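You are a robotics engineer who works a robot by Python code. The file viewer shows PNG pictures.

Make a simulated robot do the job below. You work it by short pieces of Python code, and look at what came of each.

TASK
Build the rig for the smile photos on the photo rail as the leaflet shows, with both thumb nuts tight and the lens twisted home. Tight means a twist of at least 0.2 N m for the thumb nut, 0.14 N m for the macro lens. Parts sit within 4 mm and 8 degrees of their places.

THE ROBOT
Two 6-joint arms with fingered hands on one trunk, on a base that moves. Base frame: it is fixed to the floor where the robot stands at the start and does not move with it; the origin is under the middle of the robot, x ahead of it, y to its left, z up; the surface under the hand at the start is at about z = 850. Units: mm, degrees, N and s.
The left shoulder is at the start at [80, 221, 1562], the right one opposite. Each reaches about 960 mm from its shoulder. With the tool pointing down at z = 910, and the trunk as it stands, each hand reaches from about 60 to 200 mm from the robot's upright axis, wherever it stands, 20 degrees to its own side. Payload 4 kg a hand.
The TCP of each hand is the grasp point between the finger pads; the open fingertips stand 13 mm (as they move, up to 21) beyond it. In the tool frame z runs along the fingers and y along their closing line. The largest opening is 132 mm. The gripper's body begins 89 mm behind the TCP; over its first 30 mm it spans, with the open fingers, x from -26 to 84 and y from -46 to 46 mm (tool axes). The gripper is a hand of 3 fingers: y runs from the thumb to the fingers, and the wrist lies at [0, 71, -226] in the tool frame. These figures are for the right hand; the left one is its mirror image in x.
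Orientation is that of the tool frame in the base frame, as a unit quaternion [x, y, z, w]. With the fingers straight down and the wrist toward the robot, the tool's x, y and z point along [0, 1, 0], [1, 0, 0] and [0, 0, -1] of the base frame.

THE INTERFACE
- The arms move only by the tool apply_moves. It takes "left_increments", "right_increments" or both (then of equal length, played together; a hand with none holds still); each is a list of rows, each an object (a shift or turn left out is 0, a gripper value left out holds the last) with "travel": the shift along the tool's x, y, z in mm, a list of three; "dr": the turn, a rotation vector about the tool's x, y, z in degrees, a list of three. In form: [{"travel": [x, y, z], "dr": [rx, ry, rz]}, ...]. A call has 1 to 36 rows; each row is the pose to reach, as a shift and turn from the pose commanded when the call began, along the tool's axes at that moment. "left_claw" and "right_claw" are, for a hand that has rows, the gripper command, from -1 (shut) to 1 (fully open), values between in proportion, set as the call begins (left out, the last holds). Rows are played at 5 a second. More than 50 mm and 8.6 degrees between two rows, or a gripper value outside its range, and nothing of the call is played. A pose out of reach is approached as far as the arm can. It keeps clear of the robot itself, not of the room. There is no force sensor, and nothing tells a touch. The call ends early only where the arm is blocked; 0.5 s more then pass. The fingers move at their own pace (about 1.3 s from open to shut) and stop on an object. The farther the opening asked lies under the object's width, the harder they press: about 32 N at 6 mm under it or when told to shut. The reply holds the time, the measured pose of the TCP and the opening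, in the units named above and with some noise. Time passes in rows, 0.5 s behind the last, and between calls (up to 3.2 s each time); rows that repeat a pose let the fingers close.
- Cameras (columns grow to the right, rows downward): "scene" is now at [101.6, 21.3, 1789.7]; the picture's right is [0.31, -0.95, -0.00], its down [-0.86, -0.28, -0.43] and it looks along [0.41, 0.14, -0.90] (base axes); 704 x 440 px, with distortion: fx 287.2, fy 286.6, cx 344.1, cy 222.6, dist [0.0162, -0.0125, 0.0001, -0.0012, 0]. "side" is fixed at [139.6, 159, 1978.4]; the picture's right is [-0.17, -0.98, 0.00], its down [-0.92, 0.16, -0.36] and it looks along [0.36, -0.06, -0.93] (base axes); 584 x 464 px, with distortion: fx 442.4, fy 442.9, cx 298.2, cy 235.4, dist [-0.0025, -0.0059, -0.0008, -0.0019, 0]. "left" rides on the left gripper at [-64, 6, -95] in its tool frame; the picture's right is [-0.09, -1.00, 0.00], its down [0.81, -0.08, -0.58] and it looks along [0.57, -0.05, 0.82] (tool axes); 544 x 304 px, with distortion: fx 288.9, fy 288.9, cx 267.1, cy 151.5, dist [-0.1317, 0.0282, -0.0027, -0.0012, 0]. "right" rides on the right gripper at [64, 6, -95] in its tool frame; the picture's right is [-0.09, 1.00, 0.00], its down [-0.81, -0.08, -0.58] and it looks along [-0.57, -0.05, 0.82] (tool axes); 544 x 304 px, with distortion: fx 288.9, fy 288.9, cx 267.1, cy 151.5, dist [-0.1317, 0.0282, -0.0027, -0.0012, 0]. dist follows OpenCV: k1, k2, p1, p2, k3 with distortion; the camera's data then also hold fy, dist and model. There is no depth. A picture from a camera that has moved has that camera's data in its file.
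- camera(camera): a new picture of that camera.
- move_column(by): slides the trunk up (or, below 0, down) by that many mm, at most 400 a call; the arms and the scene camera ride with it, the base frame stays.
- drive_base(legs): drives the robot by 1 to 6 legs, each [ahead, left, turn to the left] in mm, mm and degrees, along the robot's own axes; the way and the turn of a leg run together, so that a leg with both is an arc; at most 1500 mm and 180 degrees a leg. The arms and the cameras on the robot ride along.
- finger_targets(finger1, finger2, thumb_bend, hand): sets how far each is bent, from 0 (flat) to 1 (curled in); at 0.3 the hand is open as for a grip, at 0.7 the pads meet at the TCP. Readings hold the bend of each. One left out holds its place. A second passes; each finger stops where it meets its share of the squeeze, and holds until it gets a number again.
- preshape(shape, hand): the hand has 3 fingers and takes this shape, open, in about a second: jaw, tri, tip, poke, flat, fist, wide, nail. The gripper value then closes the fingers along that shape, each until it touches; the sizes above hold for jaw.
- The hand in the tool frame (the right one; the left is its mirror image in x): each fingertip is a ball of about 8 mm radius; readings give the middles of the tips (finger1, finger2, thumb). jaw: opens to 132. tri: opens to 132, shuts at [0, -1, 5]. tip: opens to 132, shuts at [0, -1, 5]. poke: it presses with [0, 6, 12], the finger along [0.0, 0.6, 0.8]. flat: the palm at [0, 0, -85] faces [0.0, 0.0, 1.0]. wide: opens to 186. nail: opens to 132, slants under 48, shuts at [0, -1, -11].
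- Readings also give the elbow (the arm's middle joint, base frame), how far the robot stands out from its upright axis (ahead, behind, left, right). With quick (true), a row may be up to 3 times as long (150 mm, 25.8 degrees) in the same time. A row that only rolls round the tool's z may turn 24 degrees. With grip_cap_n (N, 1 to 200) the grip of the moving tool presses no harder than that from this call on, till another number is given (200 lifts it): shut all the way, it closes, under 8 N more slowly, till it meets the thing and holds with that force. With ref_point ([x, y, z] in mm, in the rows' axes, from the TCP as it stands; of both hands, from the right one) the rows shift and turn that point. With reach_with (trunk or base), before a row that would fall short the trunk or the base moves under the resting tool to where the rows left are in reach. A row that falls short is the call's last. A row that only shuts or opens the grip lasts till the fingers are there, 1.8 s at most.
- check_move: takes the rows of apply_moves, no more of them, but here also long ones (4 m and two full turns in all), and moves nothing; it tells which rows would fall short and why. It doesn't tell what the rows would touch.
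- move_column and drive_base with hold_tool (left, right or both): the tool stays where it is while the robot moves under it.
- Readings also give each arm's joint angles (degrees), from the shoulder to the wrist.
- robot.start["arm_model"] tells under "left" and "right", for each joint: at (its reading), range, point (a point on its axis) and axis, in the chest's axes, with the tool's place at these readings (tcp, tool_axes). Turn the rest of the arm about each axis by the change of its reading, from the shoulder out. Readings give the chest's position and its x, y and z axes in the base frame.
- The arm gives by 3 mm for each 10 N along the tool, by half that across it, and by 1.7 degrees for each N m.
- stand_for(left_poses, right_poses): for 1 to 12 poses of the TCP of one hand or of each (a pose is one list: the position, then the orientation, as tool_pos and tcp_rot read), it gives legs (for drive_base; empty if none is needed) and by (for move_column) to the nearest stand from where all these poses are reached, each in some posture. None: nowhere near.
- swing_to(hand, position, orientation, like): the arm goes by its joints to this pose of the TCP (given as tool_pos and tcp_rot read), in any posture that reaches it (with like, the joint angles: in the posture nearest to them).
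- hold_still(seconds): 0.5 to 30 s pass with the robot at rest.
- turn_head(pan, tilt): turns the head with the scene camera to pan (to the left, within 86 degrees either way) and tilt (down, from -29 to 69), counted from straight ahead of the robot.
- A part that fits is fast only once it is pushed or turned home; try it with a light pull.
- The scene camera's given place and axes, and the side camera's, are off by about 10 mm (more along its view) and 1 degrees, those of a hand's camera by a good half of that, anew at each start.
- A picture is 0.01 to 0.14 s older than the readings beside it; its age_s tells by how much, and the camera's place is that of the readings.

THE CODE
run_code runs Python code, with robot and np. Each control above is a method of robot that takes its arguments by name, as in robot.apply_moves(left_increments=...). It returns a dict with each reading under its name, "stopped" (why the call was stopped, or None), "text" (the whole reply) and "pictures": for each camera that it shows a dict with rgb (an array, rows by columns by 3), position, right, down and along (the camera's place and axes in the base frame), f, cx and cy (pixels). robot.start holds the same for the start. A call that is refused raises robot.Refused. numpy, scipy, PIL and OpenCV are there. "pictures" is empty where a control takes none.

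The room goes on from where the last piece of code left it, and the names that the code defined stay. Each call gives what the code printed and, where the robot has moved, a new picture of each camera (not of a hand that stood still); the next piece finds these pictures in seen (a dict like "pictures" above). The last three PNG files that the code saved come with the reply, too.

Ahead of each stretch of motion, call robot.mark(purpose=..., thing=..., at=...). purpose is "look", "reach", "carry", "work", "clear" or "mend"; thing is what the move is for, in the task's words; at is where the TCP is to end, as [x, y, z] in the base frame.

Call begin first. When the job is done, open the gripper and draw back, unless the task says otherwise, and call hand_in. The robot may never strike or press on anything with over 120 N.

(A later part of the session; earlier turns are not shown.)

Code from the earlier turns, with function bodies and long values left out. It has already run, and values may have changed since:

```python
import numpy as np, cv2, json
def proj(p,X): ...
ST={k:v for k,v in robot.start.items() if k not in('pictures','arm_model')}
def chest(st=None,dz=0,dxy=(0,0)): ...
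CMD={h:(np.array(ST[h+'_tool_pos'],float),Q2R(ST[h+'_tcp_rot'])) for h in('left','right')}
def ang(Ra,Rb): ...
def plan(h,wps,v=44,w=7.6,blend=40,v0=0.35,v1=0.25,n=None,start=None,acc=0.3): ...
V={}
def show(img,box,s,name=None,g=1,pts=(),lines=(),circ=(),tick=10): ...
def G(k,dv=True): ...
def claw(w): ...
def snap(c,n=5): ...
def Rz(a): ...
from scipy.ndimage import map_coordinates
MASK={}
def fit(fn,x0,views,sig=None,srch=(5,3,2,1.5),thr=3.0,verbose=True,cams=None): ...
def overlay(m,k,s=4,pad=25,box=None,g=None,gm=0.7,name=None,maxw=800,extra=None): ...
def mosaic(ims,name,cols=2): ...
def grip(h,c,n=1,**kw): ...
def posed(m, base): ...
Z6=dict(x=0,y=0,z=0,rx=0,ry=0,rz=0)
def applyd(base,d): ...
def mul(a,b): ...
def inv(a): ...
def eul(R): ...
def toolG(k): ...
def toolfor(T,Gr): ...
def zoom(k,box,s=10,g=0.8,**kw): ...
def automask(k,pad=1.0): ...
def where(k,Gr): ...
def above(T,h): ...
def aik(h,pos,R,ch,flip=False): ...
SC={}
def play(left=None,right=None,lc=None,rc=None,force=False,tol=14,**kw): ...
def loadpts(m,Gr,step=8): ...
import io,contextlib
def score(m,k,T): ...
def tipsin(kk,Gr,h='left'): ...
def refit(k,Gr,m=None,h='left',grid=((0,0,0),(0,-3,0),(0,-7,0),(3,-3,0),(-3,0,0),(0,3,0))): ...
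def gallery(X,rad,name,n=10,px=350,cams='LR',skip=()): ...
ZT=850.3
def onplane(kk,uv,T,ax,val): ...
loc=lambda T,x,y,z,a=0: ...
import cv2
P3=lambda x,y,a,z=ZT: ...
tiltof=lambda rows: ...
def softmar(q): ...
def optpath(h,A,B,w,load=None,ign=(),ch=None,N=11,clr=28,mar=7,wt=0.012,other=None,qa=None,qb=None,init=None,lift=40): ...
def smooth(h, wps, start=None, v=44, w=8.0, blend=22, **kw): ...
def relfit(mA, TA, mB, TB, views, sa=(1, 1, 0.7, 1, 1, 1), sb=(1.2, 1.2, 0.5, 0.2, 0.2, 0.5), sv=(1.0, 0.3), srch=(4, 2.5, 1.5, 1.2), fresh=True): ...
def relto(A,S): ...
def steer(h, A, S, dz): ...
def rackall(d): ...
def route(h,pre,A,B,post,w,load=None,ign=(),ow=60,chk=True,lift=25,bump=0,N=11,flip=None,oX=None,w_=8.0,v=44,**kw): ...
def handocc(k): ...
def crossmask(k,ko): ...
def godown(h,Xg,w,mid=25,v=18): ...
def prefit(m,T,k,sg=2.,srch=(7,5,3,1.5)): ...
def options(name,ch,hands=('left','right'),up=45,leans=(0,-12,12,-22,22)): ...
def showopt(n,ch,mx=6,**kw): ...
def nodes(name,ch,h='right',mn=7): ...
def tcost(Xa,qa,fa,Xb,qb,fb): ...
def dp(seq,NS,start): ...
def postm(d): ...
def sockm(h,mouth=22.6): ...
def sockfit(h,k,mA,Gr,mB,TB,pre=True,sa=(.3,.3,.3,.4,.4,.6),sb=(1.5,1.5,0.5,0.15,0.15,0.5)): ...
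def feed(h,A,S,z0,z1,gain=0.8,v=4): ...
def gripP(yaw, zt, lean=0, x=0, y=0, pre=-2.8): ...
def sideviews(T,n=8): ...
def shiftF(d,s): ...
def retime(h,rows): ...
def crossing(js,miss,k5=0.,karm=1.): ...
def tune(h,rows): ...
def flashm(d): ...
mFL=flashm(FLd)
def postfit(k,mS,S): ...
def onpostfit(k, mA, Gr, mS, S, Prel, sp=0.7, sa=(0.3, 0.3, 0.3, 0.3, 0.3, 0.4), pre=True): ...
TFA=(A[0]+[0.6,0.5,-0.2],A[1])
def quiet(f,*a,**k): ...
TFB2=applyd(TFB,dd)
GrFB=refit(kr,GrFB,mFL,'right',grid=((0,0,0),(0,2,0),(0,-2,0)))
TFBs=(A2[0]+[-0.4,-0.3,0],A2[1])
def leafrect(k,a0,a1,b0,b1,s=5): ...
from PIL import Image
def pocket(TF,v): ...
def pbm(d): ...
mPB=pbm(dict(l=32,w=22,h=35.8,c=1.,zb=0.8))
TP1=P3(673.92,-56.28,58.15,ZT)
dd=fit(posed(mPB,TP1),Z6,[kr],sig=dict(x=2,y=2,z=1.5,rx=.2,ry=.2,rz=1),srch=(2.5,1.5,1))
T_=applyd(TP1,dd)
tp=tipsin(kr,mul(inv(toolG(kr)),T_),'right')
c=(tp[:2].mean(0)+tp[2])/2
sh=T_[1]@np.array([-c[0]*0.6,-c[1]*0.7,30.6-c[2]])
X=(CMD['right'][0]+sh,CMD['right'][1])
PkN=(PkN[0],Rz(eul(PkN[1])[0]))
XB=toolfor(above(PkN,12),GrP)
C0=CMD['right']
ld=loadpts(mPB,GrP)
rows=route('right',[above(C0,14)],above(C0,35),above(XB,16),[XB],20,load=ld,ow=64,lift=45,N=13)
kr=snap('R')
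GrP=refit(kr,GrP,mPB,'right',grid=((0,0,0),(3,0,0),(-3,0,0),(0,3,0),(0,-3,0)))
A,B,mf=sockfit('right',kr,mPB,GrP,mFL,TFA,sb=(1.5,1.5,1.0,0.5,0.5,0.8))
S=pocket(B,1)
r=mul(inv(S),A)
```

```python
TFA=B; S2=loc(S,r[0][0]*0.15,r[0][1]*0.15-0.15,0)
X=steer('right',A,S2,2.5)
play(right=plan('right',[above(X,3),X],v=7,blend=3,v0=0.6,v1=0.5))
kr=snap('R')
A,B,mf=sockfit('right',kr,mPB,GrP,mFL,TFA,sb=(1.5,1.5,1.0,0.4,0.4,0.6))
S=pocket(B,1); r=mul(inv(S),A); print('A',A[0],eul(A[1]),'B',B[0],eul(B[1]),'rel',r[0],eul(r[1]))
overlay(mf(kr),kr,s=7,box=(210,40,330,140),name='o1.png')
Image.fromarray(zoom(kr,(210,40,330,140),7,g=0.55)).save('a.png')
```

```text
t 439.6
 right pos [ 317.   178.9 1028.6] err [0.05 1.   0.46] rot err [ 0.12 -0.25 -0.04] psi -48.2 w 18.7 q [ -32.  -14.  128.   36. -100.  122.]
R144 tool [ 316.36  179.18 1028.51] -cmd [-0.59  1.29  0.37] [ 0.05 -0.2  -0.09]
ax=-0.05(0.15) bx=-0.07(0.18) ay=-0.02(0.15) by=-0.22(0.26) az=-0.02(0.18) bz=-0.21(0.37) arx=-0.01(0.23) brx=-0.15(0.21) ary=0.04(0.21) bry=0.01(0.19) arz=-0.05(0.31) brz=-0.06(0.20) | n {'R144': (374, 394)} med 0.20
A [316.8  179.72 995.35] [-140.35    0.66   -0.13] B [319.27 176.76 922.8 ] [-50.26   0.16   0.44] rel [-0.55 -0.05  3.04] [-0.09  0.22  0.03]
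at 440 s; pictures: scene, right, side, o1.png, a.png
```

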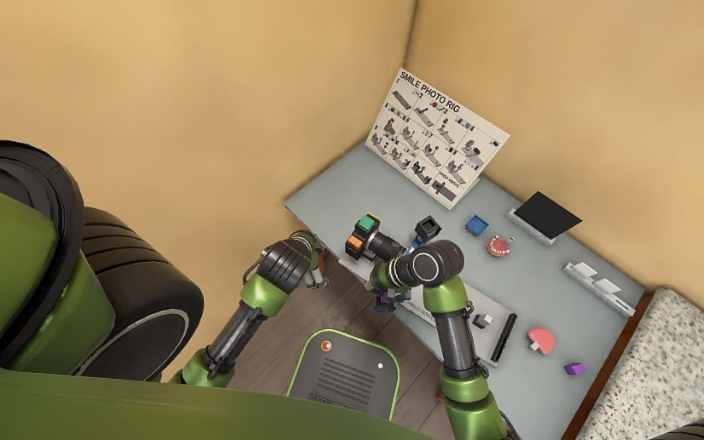

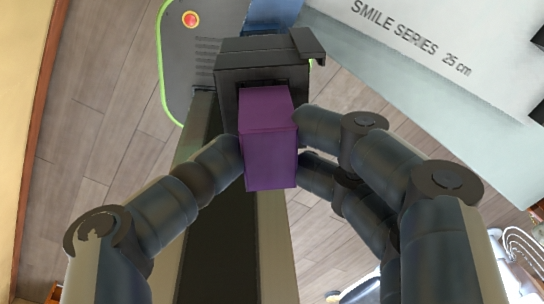

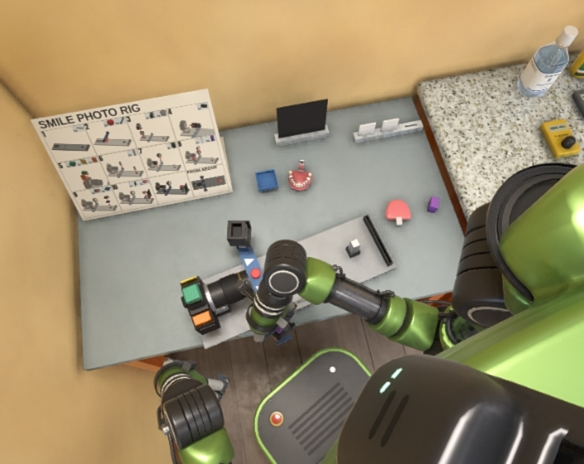

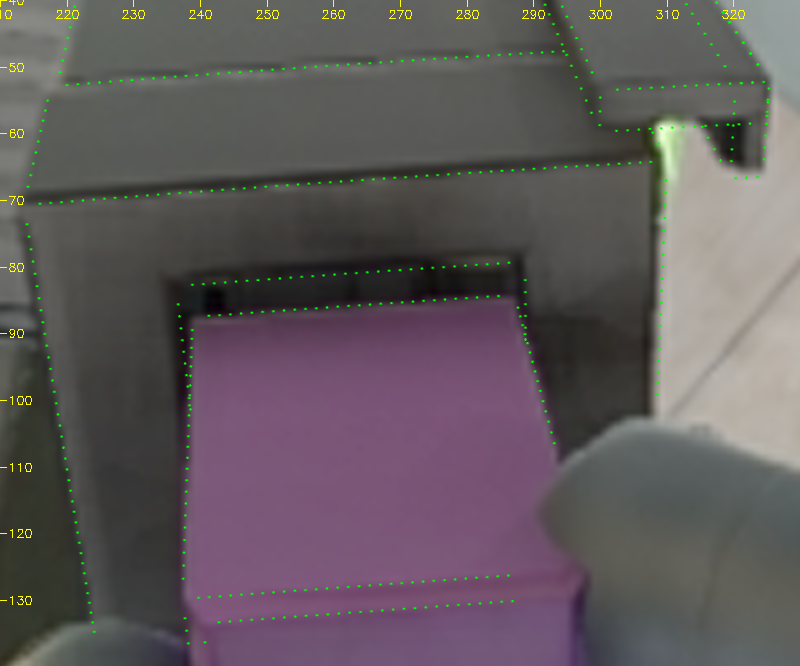

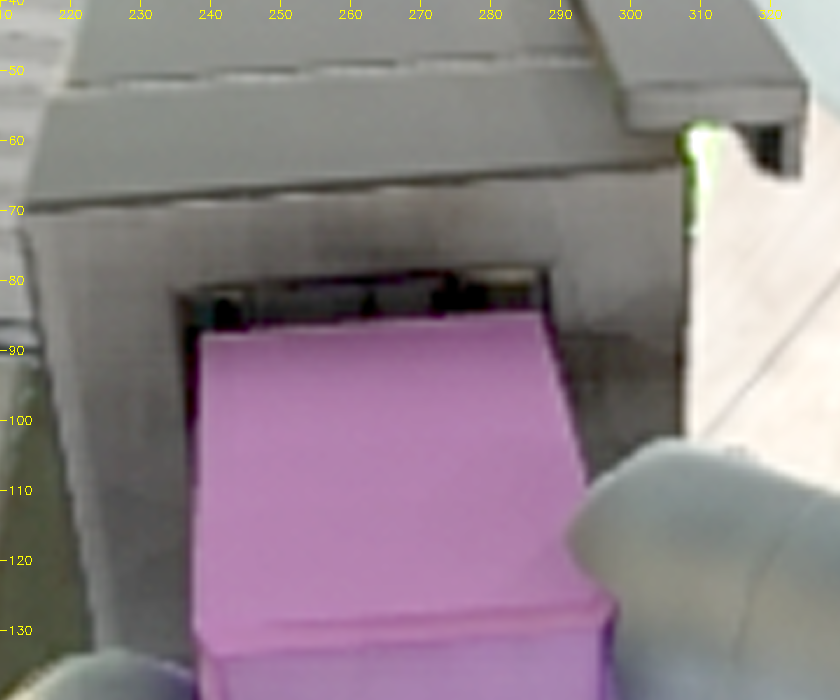

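```python
def pocket(TF,v): return mul(TF,(np.array([-4.35,0,69.5]),Rz(90 if v==0 else -90)))
TFA=B; S=pocket(B,1)
play(right=feed('right',A,S,2.0,-6.5,gain=0.75))
kr=snap('R')
A,B,mf=sockfit('right',kr,mPB,GrP,mFL,TFA,sa=(.5,.5,1,1,1,.8),sb=(1.5,1.5,1.0,0.6,0.6,0.6))
S=pocket(B,1); r=mul(inv(S),A); print('A',A[0],eul(A[1]),'B',B[0],eul(B[1]),'rel',r[0],eul(r[1]))
overlay(mf(kr),kr,s=4,name='o1.png')
```

```text
t 441.3
 right pos [ 317.3  179.4 1019.2] err [0.69 1.51 0.6 ] rot err [ 0.24 -0.44 -0.13] psi -48.2 w 18.7 q [-32. -15. 127.  36. -98. 121.]
R145 tool [ 316.03  179.49 1019.17] -cmd [-0.57  1.59  0.57] [ 0.27 -0.43 -0.15]
ax=0.08(0.30) bx=0.24(0.18) ay=0.06(0.28) by=-0.12(0.26) az=0.07(0.30) bz=-0.29(0.36) arx=0.09(0.37) brx=-0.01(0.21) ary=-0.16(0.34) bry=-0.39(0.19) arz=-0.04(0.37) brz=-0.00(0.20) | n {'R145': (365, 380)} med 0.19
A [316.63 180.16 986.1 ] [-140.32    0.98   -0.13] B [319.39 176.71 922.69] [-50.15  -0.12   0.76] rel [-0.93  0.07 -6.09] [-0.17  0.22 -0.25]
at 441 s; pictures: scene, right, side, o1.png
```

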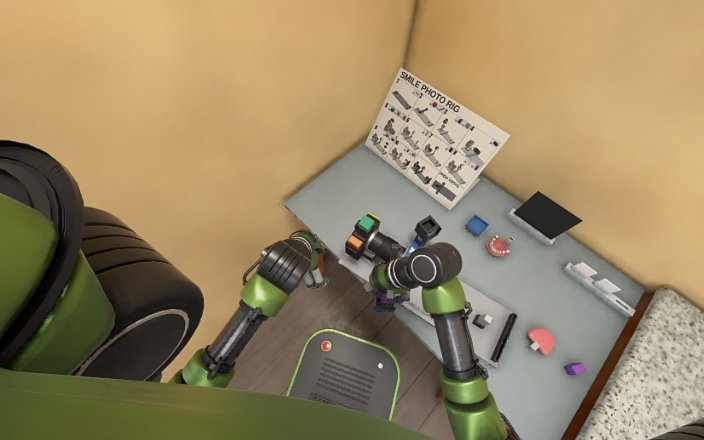

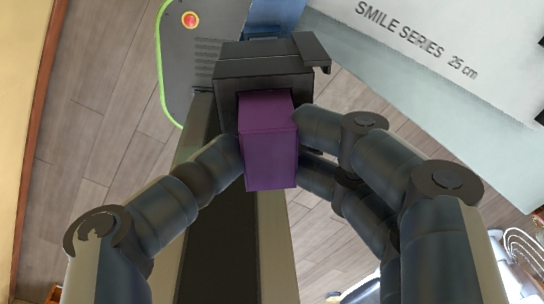

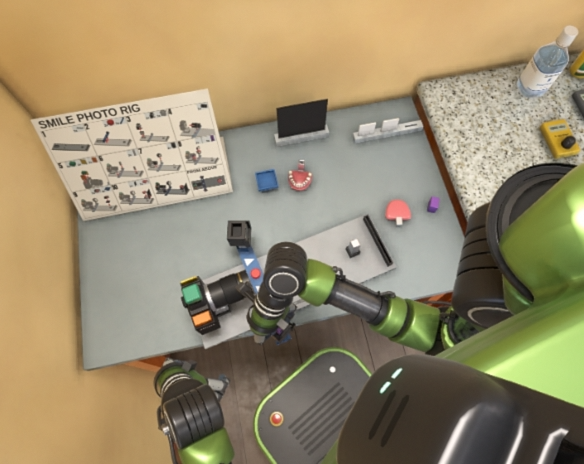

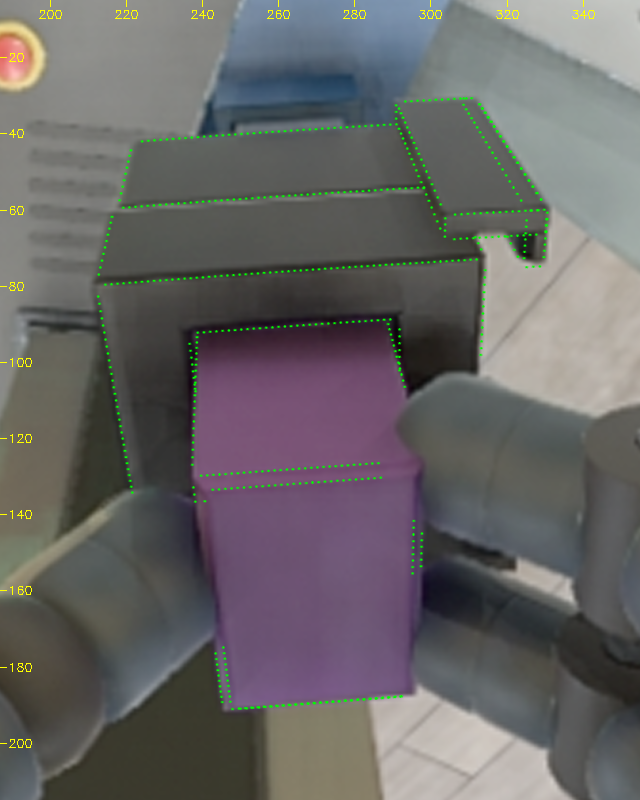

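```python
TFA=B
X=(CMD['right'][0]+S[1]@[0.4,0,-10.3],CMD['right'][1])
play(right=plan('right',[X],v=4,v0=0.6,v1=0.6))
robot.mark(purpose='clear',thing='flash battery',at=[float(v) for v in X[0]])
grip('right',claw(40))
kr=snap('R')
def pbrel(k,TF,v,z0=-23.5):
    automask(k,0.3); best=[]
    for z in(z0,z0+3,z0+6,z0-2):
        with contextlib.redirect_stdout(io.StringIO()):
            A,B,mf=relfit(mPB,above(pocket(TF,v),z),mFL,TF,[k],sa=(1,1,3,.7,.7,.7),sb=(1.5,1.5,1,.5,.5,.6),srch=(4,2.5,1.5,1.2),fresh=False)
        best.append((score(mf(k),k,(np.zeros(3),np.eye(3))),A,B,mf))
    s_,A,B,mf=max(best,key=lambda a:a[0]); r=mul(inv(pocket(B,v)),A); print('score',[round(b[0],2) for b in best],'rel',r[0],eul(r[1]),'B',B[0],eul(B[1])); return A,B,mf
A,B,mf=pbrel(kr,TFA,1)
overlay(mf(kr),kr,s=4,name='o1.png')
```

```text
t 442.5
 right pos [ 316.8  179.  1010.2] err [0.38 1.29 1.91] rot err [ 0.11 -0.11  0.  ] psi -48.0 w 17.8 q [-32. -15. 125.  36. -98. 120.]
t 443.7
 right pos [ 317.6  178.9 1008.6] err [1.18 1.19 0.31] rot err [-0.14 -0.09  0.  ] psi -48.0 w 40.2 q [-32. -15. 125.  36. -97. 120.]
  tips [[12.1, 26.8, 4.8], [-12.0, 28.3, 5.7], [0.6, -28.8, 3.8]] [0.58, 0.58, 0.57]
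R146 tool [ 316.29  179.7  1008.38] -cmd [-0.13  2.    0.09] [-0.08 -0.06 -0.1 ]
score [np.float64(0.56), np.float64(0.6), np.float64(0.72), np.float64(0.55)] rel [ -0.51  -0.26 -15.17] [-0.03 -0.    0.41] B [318.95 177.46 923.06] [-50.3   -0.05   0.38]
at 444 s; pictures: scene, right, side, o1.png
```

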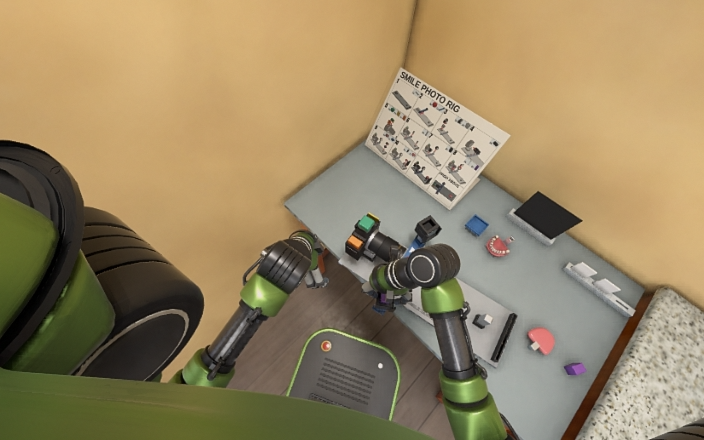

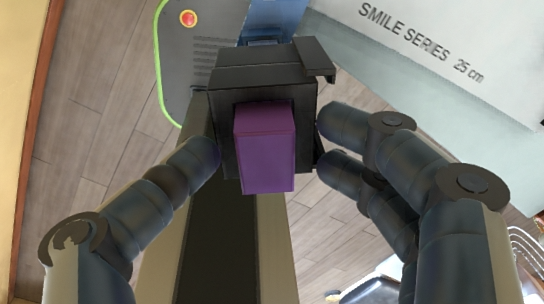

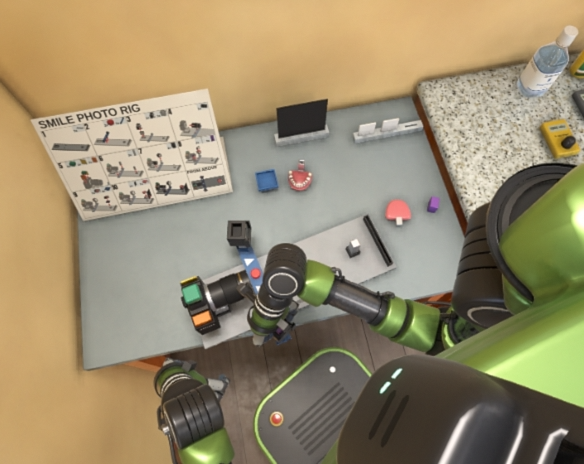

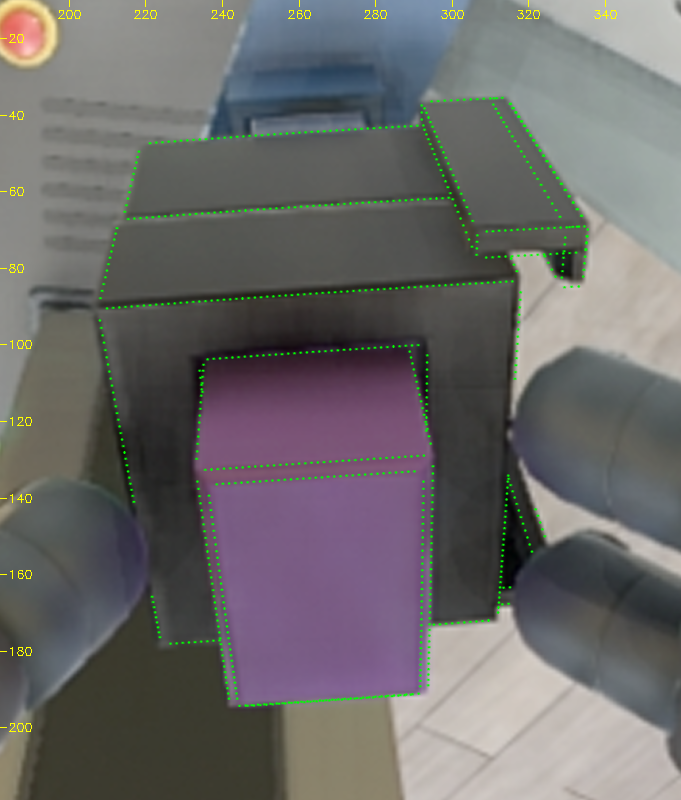

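```python
def bright(k,box,s,gain=3.0,g=0.7):
    a=np.asarray(V[k]['rgb']).astype(np.float32); a=np.clip(a*gain,0,255); return show(a,box,s,g=g)
ims=[bright('R132',(200,135,350,225),5,2.5),bright('R137',(200,135,350,225),5,2.5),bright('L73',(205,140,355,230),5,3),bright('R143',(200,45,320,117),6.25,2.5)]
mosaic(ims,'a.png',2)
gallery(TFBs[0]+[0,0,60],50,'b.png',n=10,px=280)
```

```text
[('R128', 89), ('R127', 94), ('R125', 105), ('R138', 105), ('R135', 124), ('R83', 186), ('R81', 255), ('L71', 313), ('R40', 327), ('L32', 339)]
at 444 s; pictures: a.png, b.png
```

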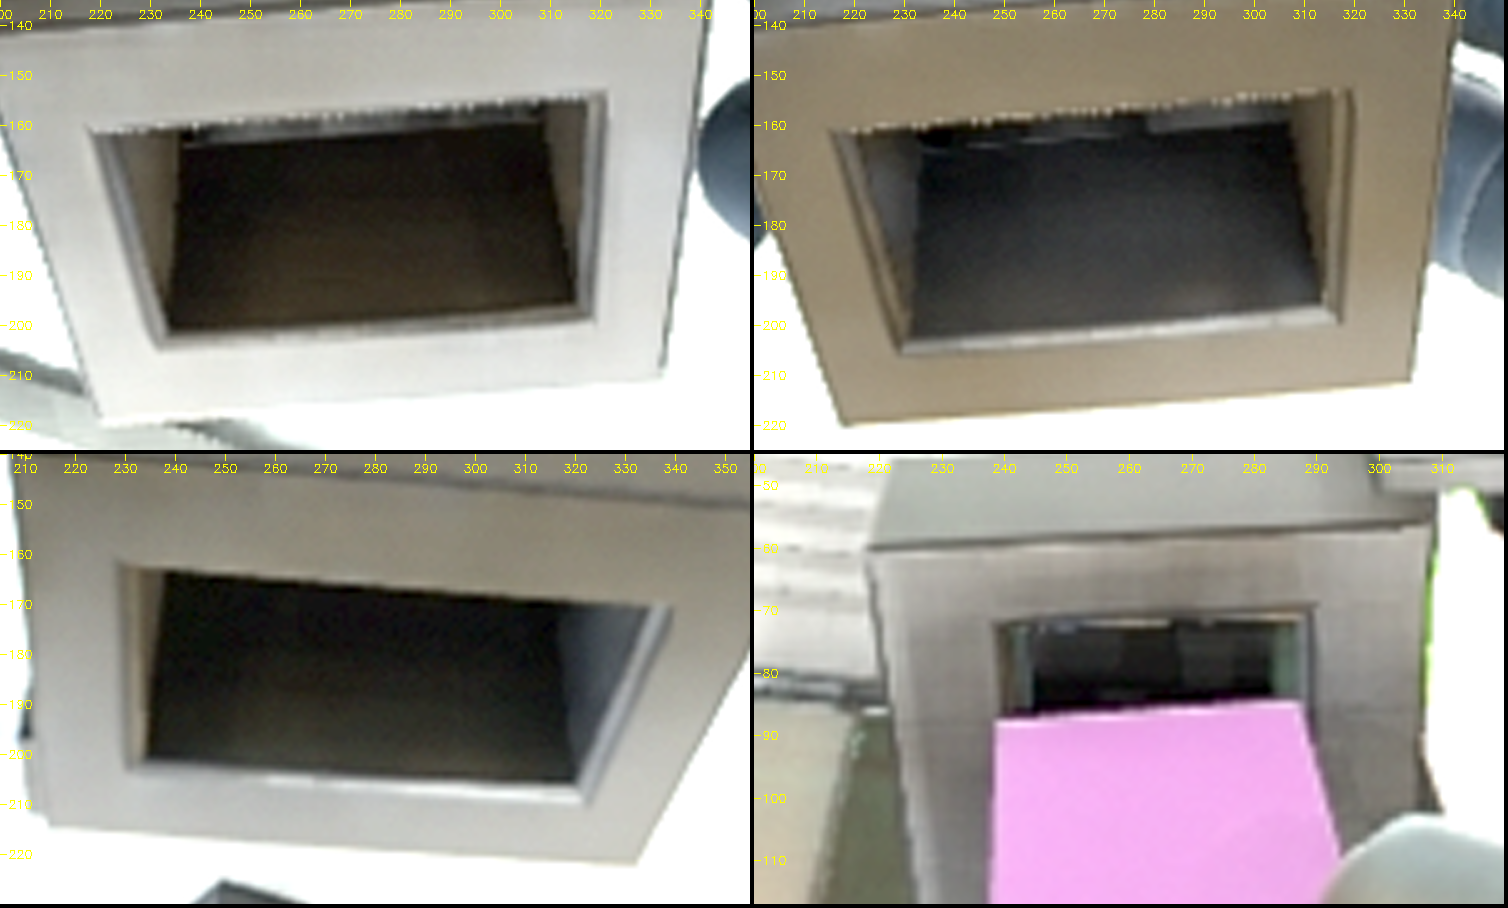

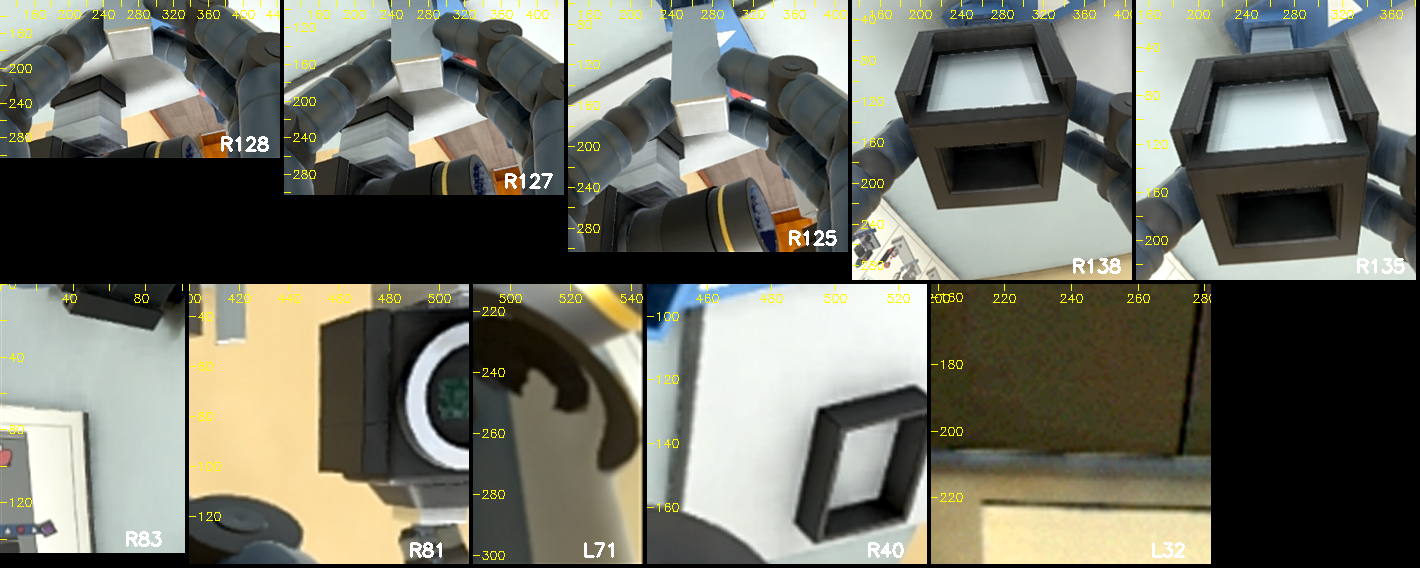

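```python
T132=TFB2
for uv in[(237,164.5),(270,163),(309,160),(234,201),(315,196.5)]: print(uv,onplane('R132',uv,T132,0,-15.6), onplane('R132',uv,T132,1,-16.3 if uv[0]>270 else 16.3))
T137=mul(toolG('R137'),GrFB)
for uv in[(233,165),(290,161),(307,160)]: print(uv,onplane('R137',uv,T137,0,-15.6))
# leaflet: how far the battery stands out
im=leafrect('L4',205,260,205,262,s=14); Image.fromarray(im).save('a.png')
im=leafrect('L3',105,160,215,275,s=14); Image.fromarray(im).save('b.png')
```

```text
(237, 164.5) [-15.6  16.   47.5] [-17.2  16.3  45.9]
(270, 163) [-15.6   1.1  48.1] [-363.6   16.3 -295.8]
(309, 160) [-15.6 -16.4  48.1] [-15.3 -16.3  48.4]
(234, 201) [-15.6  16.1  68. ] [-16.3  16.3  67.4]
(315, 196.5) [-15.6 -16.1  68.6] [-16.8 -16.3  67.7]
(233, 165) [-15.6  16.7  47.5]
(290, 161) [-15.6  -8.7  47.9]
(307, 160) [-15.6 -16.2  48.2]
at 444 s; pictures: a.png, b.png
```

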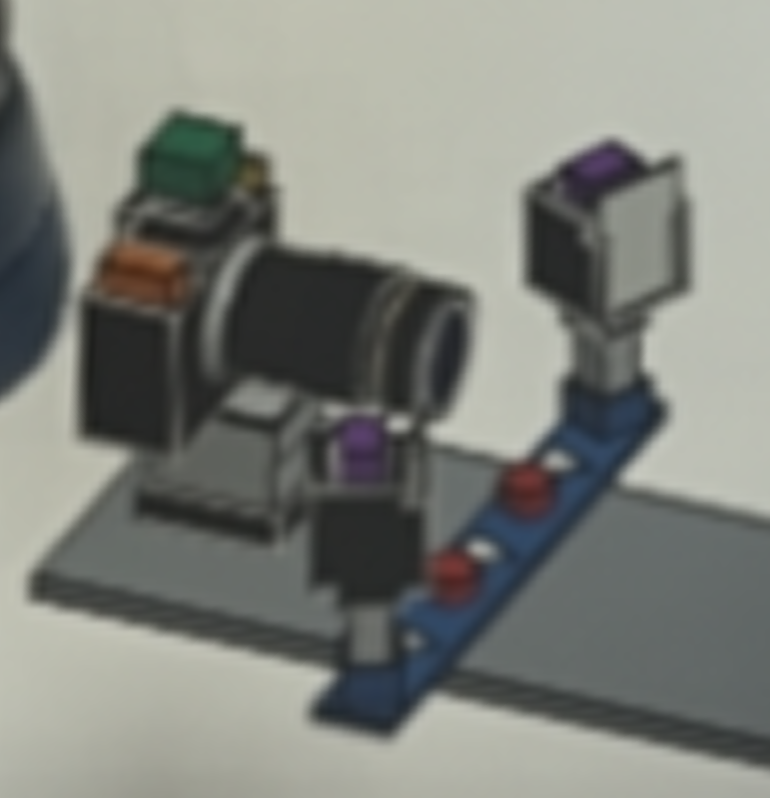

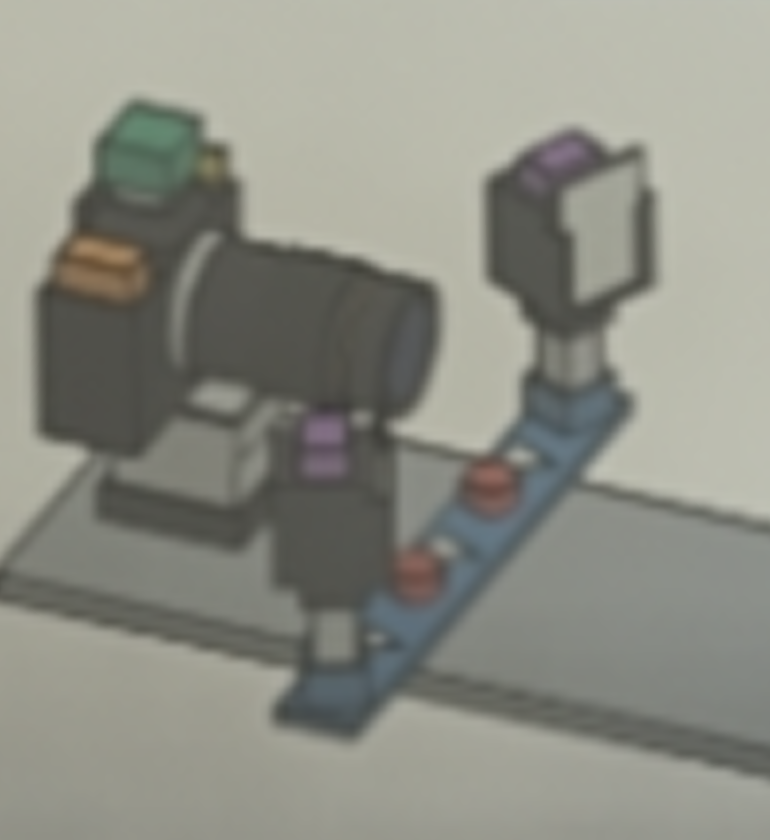

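```python
def purple(im): im=im.astype(float); return (im[...,0]+im[...,2])/2-im[...,1]
def extent(k,a0,a1,b0,b1,s=20):
    im=leafrect(k,a0,a1,b0,b1,s); p=purple(im); p=p-np.median(p); 
    yy,xx=np.unravel_index(cv2.GaussianBlur(p,(0,0),10).argmax(),p.shape)
    col=p[:,xx-8:xx+9].mean(1); row=p[yy-8:yy+9].mean(0)
    def hm(v):
        t=np.median(v[v>0.6*v.max()])*0.5; i=np.where(v>t)[0]; return i[0]/s,i[-1]/s,(i[-1]-i[0])/s
    return im,hm(col),hm(row)
ims=[]
for k,box in[('L1',(376,396,104,126)),('L3',(118,138,236,258)),('L4',(221,241,226,248)),('L3',(18,38,238,260)),('L1',(320,340,144,166))]:
    im,c,r_=extent(k,*box); ims.append(im); print(k,'v',np.round(c,2),'h',np.round(r_,2),'ratio',round(c[2]/r_[2],3))
Image.fromarray(np.hstack(ims)).save('a.png')
```

```text
L1 v [ 3.55 18.3  14.75] h [ 6.4  12.75  6.35] ratio 2.323
L3 v [ 8.25 13.2   4.95] h [ 8.55 11.75  3.2 ] ratio 1.547
L4 v [ 8.85 13.25  4.4 ] h [ 8.35 11.25  2.9 ] ratio 1.517
L3 v [ 8.   12.95  4.95] h [ 7.05 10.35  3.3 ] ratio 1.5
L1 v [ 6.65 17.45 10.8 ] h [ 7.5  14.35  6.85] ratio 1.577
at 444 s; pictures: a.png
```

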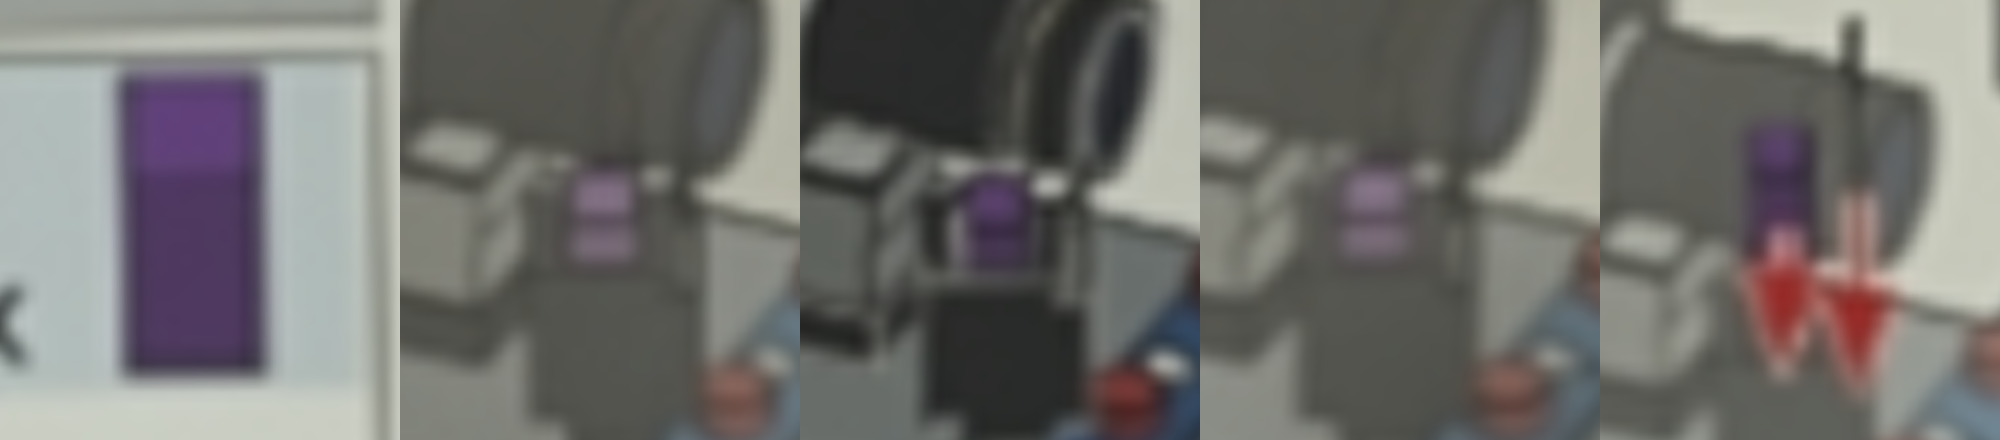

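```python
print(SC['table'],SC['rail'])
o=SC['rail']; Rr=o[2]; 
def inrail(p): return (Rr.T@(np.array(p)-o[1])).round(1)
print('N',inrail(pocket(TFA,1)[0]),'F',inrail(pocket(TFBs,1)[0]),'cam',inrail(SC['cam'][1]),'lens',SC['lens'])
t=SC['table']; 
for p in[o[1]+Rr@(o[3]*[i,j,0]) for i in(-1,1) for j in(-1,1)]+[pocket(TFA,1)[0]]: print(p.round(),'in table frame',(t[2].T@(p-t[1])).round(),'half',t[3])
```

```text
('b', array([648. , 165. , 835.4]), array([[ 1.  , -0.05,  0.  ],
       [ 0.05,  1.  ,  0.  ],
       [ 0.  ,  0.  ,  1.  ]]), array([302. , 517.5,  15.4])) ('b', array([457.53, 128.54, 858.  ]), array([[ 0.23,  0.97,  0.  ],
       [-0.97,  0.23,  0.  ],
       [ 0.  ,  0.  ,  1.  ]]), array([267.5,  84.3,   7. ]))
N [ -82.8 -125.8  134.2] F [-86.3 128.3 134.3] cam [-228.3  -10.1  108.5] lens ('c', array([422.28, 275.2 , 970.99]), array([[-0.  ,  0.97,  0.24],
       [ 0.  ,  0.24, -0.97],
       [-1.  , -0.  , -0.01]]), array([33, 49]))
[313. 369. 858.] in table frame [-324.  221.   23.] half [302.  517.5  15.4]
[477. 408. 858.] in table frame [-159.  252.   23.] half [302.  517.5  15.4]
[ 438. -151.  858.] in table frame [-225. -305.   23.] half [302.  517.5  15.4]
[ 602. -112.  858.] in table frame [ -60. -274.   23.] half [302.  517.5  15.4]
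[316. 180. 992.] in table frame [-331.   31.  157.] half [302.  517.5  15.4]
at 444 s; pictures: none, as the robot has not moved
```

```python
TFA=B; Abat=A; topb=mul(A,(np.array([0,0,35.8]),np.eye(3))); topb=(topb[0],Rz(eul(topb[1])[0]))
eT=toolG(kr)[0]-CMD['right'][0]; print(eT)
Gpress=gripP(90,0,0,pre=-2.0)
Xh=mul(above(topb,15),Gpress); Xh=(Xh[0]-eT*0.8,Xh[1]); print(Xh[0]-CMD['right'][0],ang(Xh[1],CMD['right'][1]))
robot.mark(purpose='work',thing='flash battery',at=[float(v) for v in (Xh[0]-[0,0,12])])
play(right=plan('right',[Xh],v=14,v0=0.7,v1=0.6))
grip('right',-1,grip_cap_n=12)
kr=snap('R')
tp=np.array(ST['right_fingertips']); T=toolG(kr); print('tips over the top',((tp@T[1].T+T[0]-topb[0])@topb[1]).round(1))
```

```text
[-0.13  2.    0.09]
[-0.69  2.02 24.32] 4.4447081096515735
t 444.7
 right pos [ 315.8  180.9 1032.1] err [ 0.07  1.17 -0.51] rot err [ 0.19  0.3  -0.16] psi -50.5 w 40.4 q [-32. -17. 130.  35. -96. 121.]
t 446.9
 right pos [ 315.9  181.  1032.1] err [ 0.17  1.27 -0.51] rot err [ 0.19  0.3  -0.16] psi -50.5 w 0.0 q [-32. -17. 130.  35. -96. 121.]
  tips [[12.2, 1.9, 3.7], [-11.8, 1.5, 4.5], [0.2, -3.7, 2.3]] [0.72, 0.72, 0.72]
R147 tool [ 315.6   181.07 1031.7 ] -cmd [-0.13  1.34 -0.91] [ 0.15  0.28 -0.14]
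tips over the top [[-12.    2.1  14.8]
 [ 12.    1.6  14.1]
 [ -0.   -3.6  16.1]]
at 447 s; pictures: scene, right, side
```

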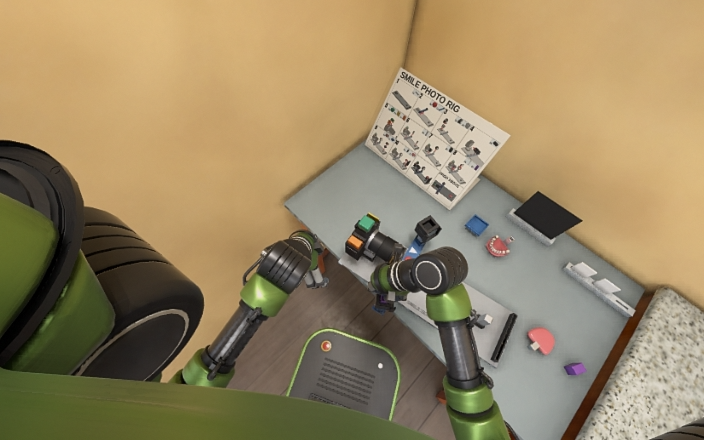

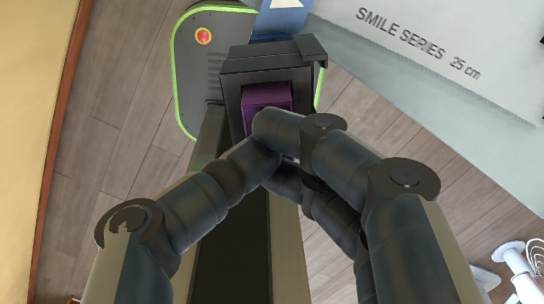

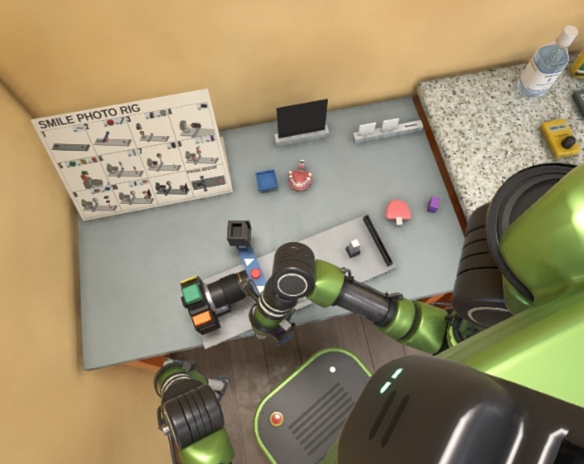

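```python
def pbnow(k,TF,v,zs_):
    automask(k,0.3); best=[]
    for z in zs_:
        with contextlib.redirect_stdout(io.StringIO()):
            A,B,mf=relfit(mPB,above(pocket(TF,v),z),mFL,TF,[k],sa=(.7,.7,3,.5,.5,.5),sb=(1.5,1.5,1.5,.7,.7,.6),srch=(3,2,1.5,1.2),fresh=False)
        best.append((score(mf(k),k,(np.zeros(3),np.eye(3))),A,B,mf))
    s_,A,B,mf=max(best,key=lambda a:a[0]); r=mul(inv(pocket(B,v)),A); print('score',[round(float(b[0]),2) for b in best],'rel',r[0],eul(r[1]),'B',B[0],eul(B[1]))
    tp=np.array(V[k]['st']['right_fingertips']); T=toolG(k); P=pocket(B,v); print(' tips over rim',((tp@T[1].T+T[0]-P[0])@P[1])[:,2].round(1)); return A,B,mf
A,B,mf=pbnow(kr,TFA,1,(-15,))
kc0=snap('C')
play(right=plan('right',[above(CMD['right'],-7)],v=3,v0=0.8,v1=0.6))
kr=snap('R'); A,B,mf=pbnow(kr,TFA,1,(-15,-18,-21))
overlay(mf(kr),kr,s=5,box=(190,0,350,160),name='o1.png')
```

```text
score [0.75] rel [ -0.83  -0.09 -12.77] [-0.24  0.56 -0.2 ] B [318.18 176.19 921.14] [-50.18  -0.4   -0.23]
 tips over rim [37.5 36.6 38.7]
t 448.0
 right pos [ 315.6  181.3 1026.6] err [-0.13  1.57  0.99] rot err [ 0.19  0.3  -0.05] psi -50.4 w 0.0 q [-32. -17. 129.  35. -95. 121.]
R148 tool [ 315.31  181.57 1026.22] -cmd [-0.42  1.84  0.61] [ 0.21  0.28 -0.09]
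score [0.75, 0.74, 0.71] rel [  0.09  -0.4  -13.94] [-0.03  0.14  0.44] B [318.83 177.79 923.53] [-50.21   0.31   0.22]
 tips over rim [29.5 28.8 30.7]
at 448 s; pictures: scene, right, side, o1.png
```

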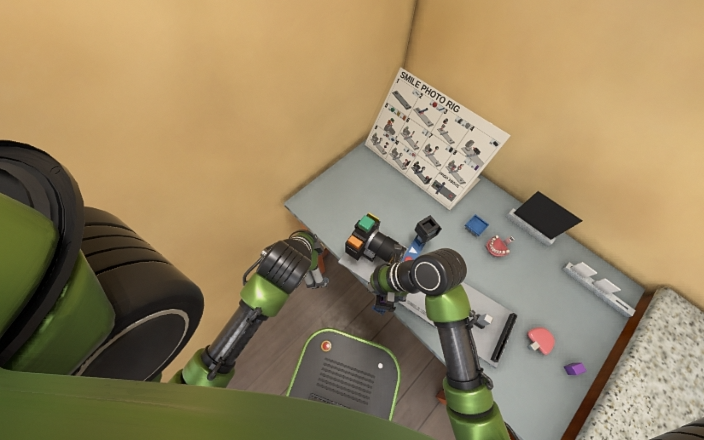

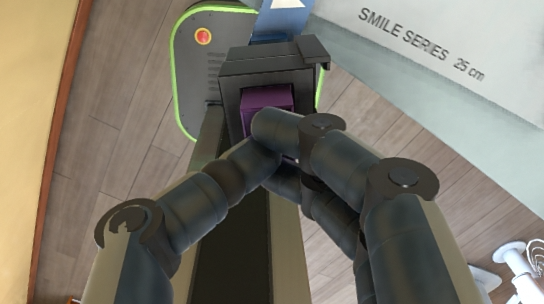

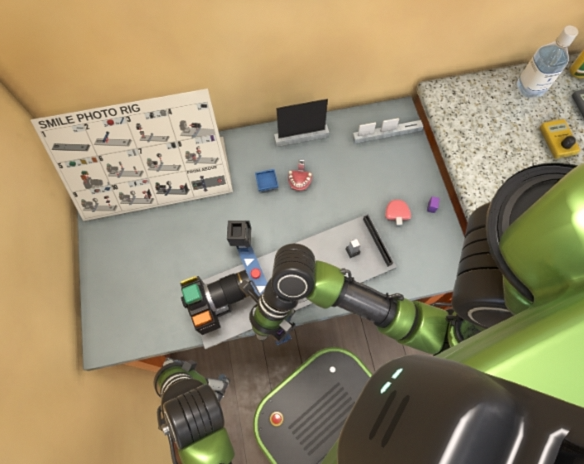

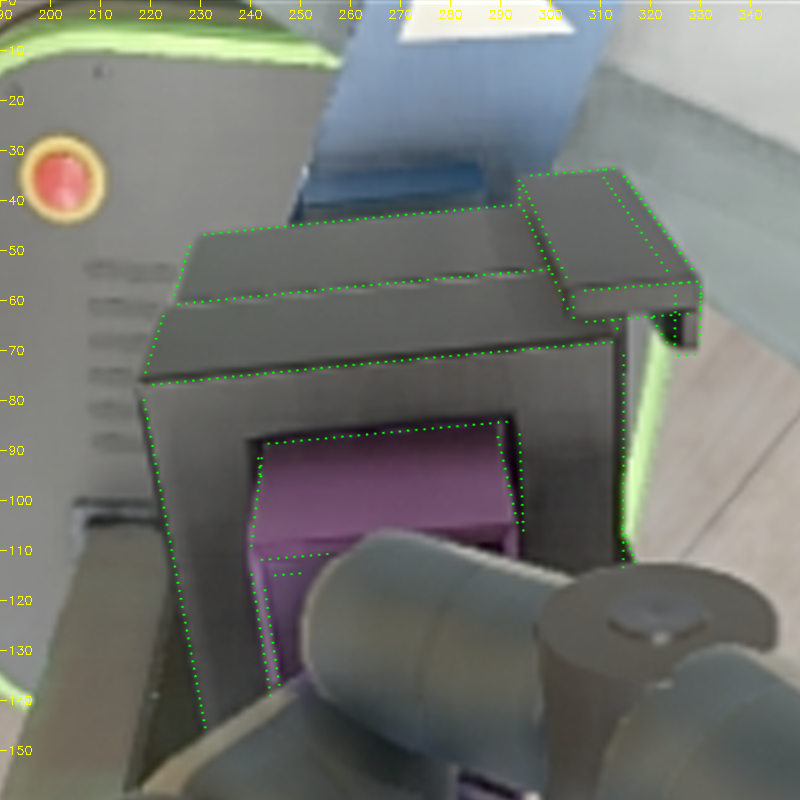

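```python
def flashin(k,TF):
    automask(k,0.3); msk=MASK[k].copy(); im=np.asarray(V[k]['rgb']).astype(float); pm=(purple(im)>12).astype(np.uint8); pm=cv2.dilate(pm,np.ones((7,7),np.uint8)); MASK[k]=msk*(1-pm)
    with contextlib.redirect_stdout(io.StringIO()): dd=fit(posed(mFL,TF),Z6,[k],sig=dict(x=1.5,y=1.5,z=0.7,rx=.4,ry=.4,rz=.5),srch=(4,2.5,1.5,1.2))
    MASK[k]=msk; return applyd(TF,dd)
def faceprof(k,P,sgn,ys=(-8,8),z=(-2,28)):
    # brightness up the battery's near face, against height over the rim
    g=G(k); zz=np.arange(*z,0.1); im=np.asarray(V[k]['rgb']).astype(np.float32); out=[]
    for y in np.arange(*ys,1.):
        X=(np.c_[np.full(len(zz),16.*sgn),np.full(len(zz),y),zz])@P[1].T+P[0]; uv=proj(g,X)
        out.append([map_coordinates(im[...,c],[uv[:,1],uv[:,0]],order=1) for c in range(3)])
    return zz,np.mean(out,0)
import matplotlib; matplotlib.use('Agg'); import matplotlib.pyplot as plt
plt.figure(figsize=(10,4))
for k in('R146','R147','R148'):
    F_=flashin(k,TFA); P=pocket(F_,1); sg=np.sign((P[1].T@(G(k)['position']-P[0]))[0]); print(k,F_[0],eul(F_[1]))
    zz,pr=faceprof(k,P,sg,ys=(-10,-6)); plt.plot(zz,pr[0],label=k)
plt.legend(); plt.grid(); plt.xticks(range(-2,28)); plt.savefig('a.png'); plt.close()
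```

```text
Traceback (most recent call last):
  File "code326", line 12, in <module>
    import matplotlib; matplotlib.use('Agg'); import matplotlib.pyplot as plt
    ^^^^^^^^^^^^^^^^^
ModuleNotFoundError: No module named 'matplotlib'
at 448 s; pictures: none, as the robot has not moved
```

```python
def facerect(k,P,xp=16.,s=14,z=(-4,30),y=(-16,16)):
    g=G(k); sg=np.sign((P[1].T@(g['position']-P[0]))[0]); Y,Z=np.meshgrid(np.arange(*y,1/s),np.arange(z[1],z[0],-1/s)); X=np.c_[np.full(Y.size,xp*sg),Y.ravel(),Z.ravel()]@P[1].T+P[0]
    uv=proj(g,X).astype(np.float32); im=cv2.remap(np.asarray(g['rgb']).astype(np.float32),uv[:,0].reshape(Y.shape),uv[:,1].reshape(Y.shape),cv2.INTER_CUBIC); im=(255*np.clip(im/np.percentile(im,99.5),0,1)**0.7).astype(np.uint8).copy()
    for zz in range(0,z[1],2): v=int((z[1]-zz)*s); cv2.line(im,(0,v),(40,v),(255,255,0),1); cv2.putText(im,str(zz),(42,v+4),0,0.45,(255,255,0),1)
    cv2.putText(im,k,(200,20),0,0.6,(255,255,255),2); return im
ims=[]
for k in('R146','R147','R148'):
    F_=flashin(k,TFA); print(k,F_[0],eul(F_[1])); ims.append(facerect(k,pocket(F_,1)))
Image.fromarray(np.hstack(ims)).save('a.png')
```

```text
R146 [318.93 177.53 923.2 ] [-50.28  -0.03   0.36]
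R147 [318.3  176.71 922.88] [-50.37   0.19  -0.33]
R148 [318.91 177.67 923.33] [-50.19   0.18   0.27]
at 448 s; pictures: a.png
```

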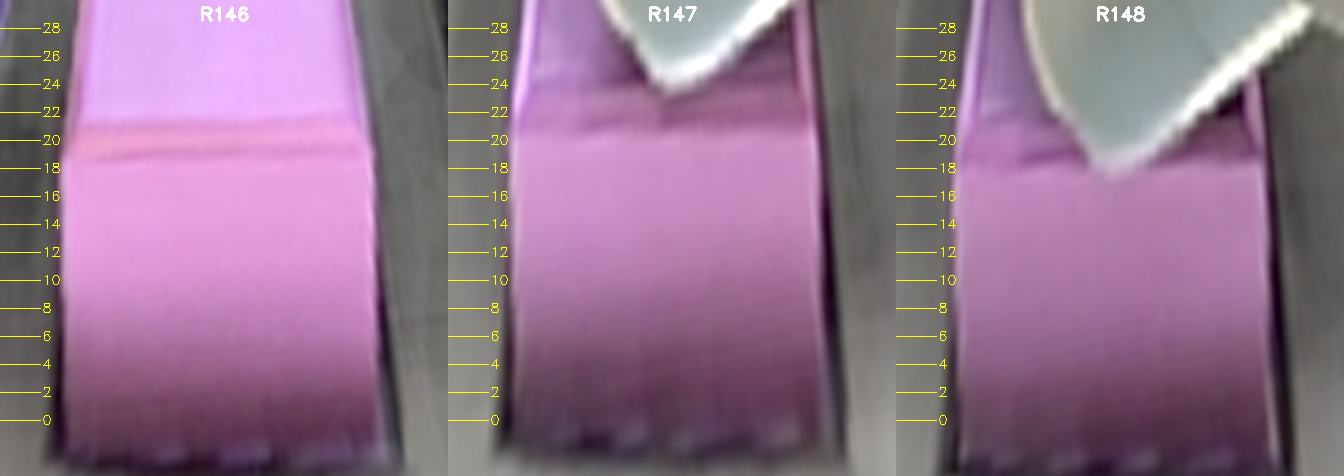

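```python
ims=[ims[2]]
def pstep(dz):
    global kr
    play(right=plan('right',[above(CMD['right'],-dz)],v=2,v0=0.9,v1=0.7))
    kr=snap('R'); F_=flashin(kr,TFA); P=pocket(F_,1); print(kr,F_[0],eul(F_[1]))
    tp=np.array(V[kr]['st']['right_fingertips']); T=toolG(kr); print(' tips over rim',((tp@T[1].T+T[0]-P[0])@P[1])[:,2].round(1),tp[:,2])
    ims.append(facerect(kr,P)); Image.fromarray(np.hstack(ims[-3:])).save('a.png')
pstep(3)
```

```text
t 448.5
 right pos [ 314.2  181.  1024.7] err [-1.53  1.27  2.09] rot err [ 0.12  0.15 -0.16] psi -50.5 w 0.0 q [-32. -17. 129.  35. -94. 121.]
R149 tool [ 314.37  181.36 1024.67] -cmd [-1.36  1.63  2.06] [ 0.18  0.15 -0.19]
R149 [318.15 177.45 923.04] [-50.24  -0.11   0.44]
 tips over rim [28.4 27.8 29.7] [3.7 4.5 2.3]
at 449 s; pictures: scene, side, a.png
```

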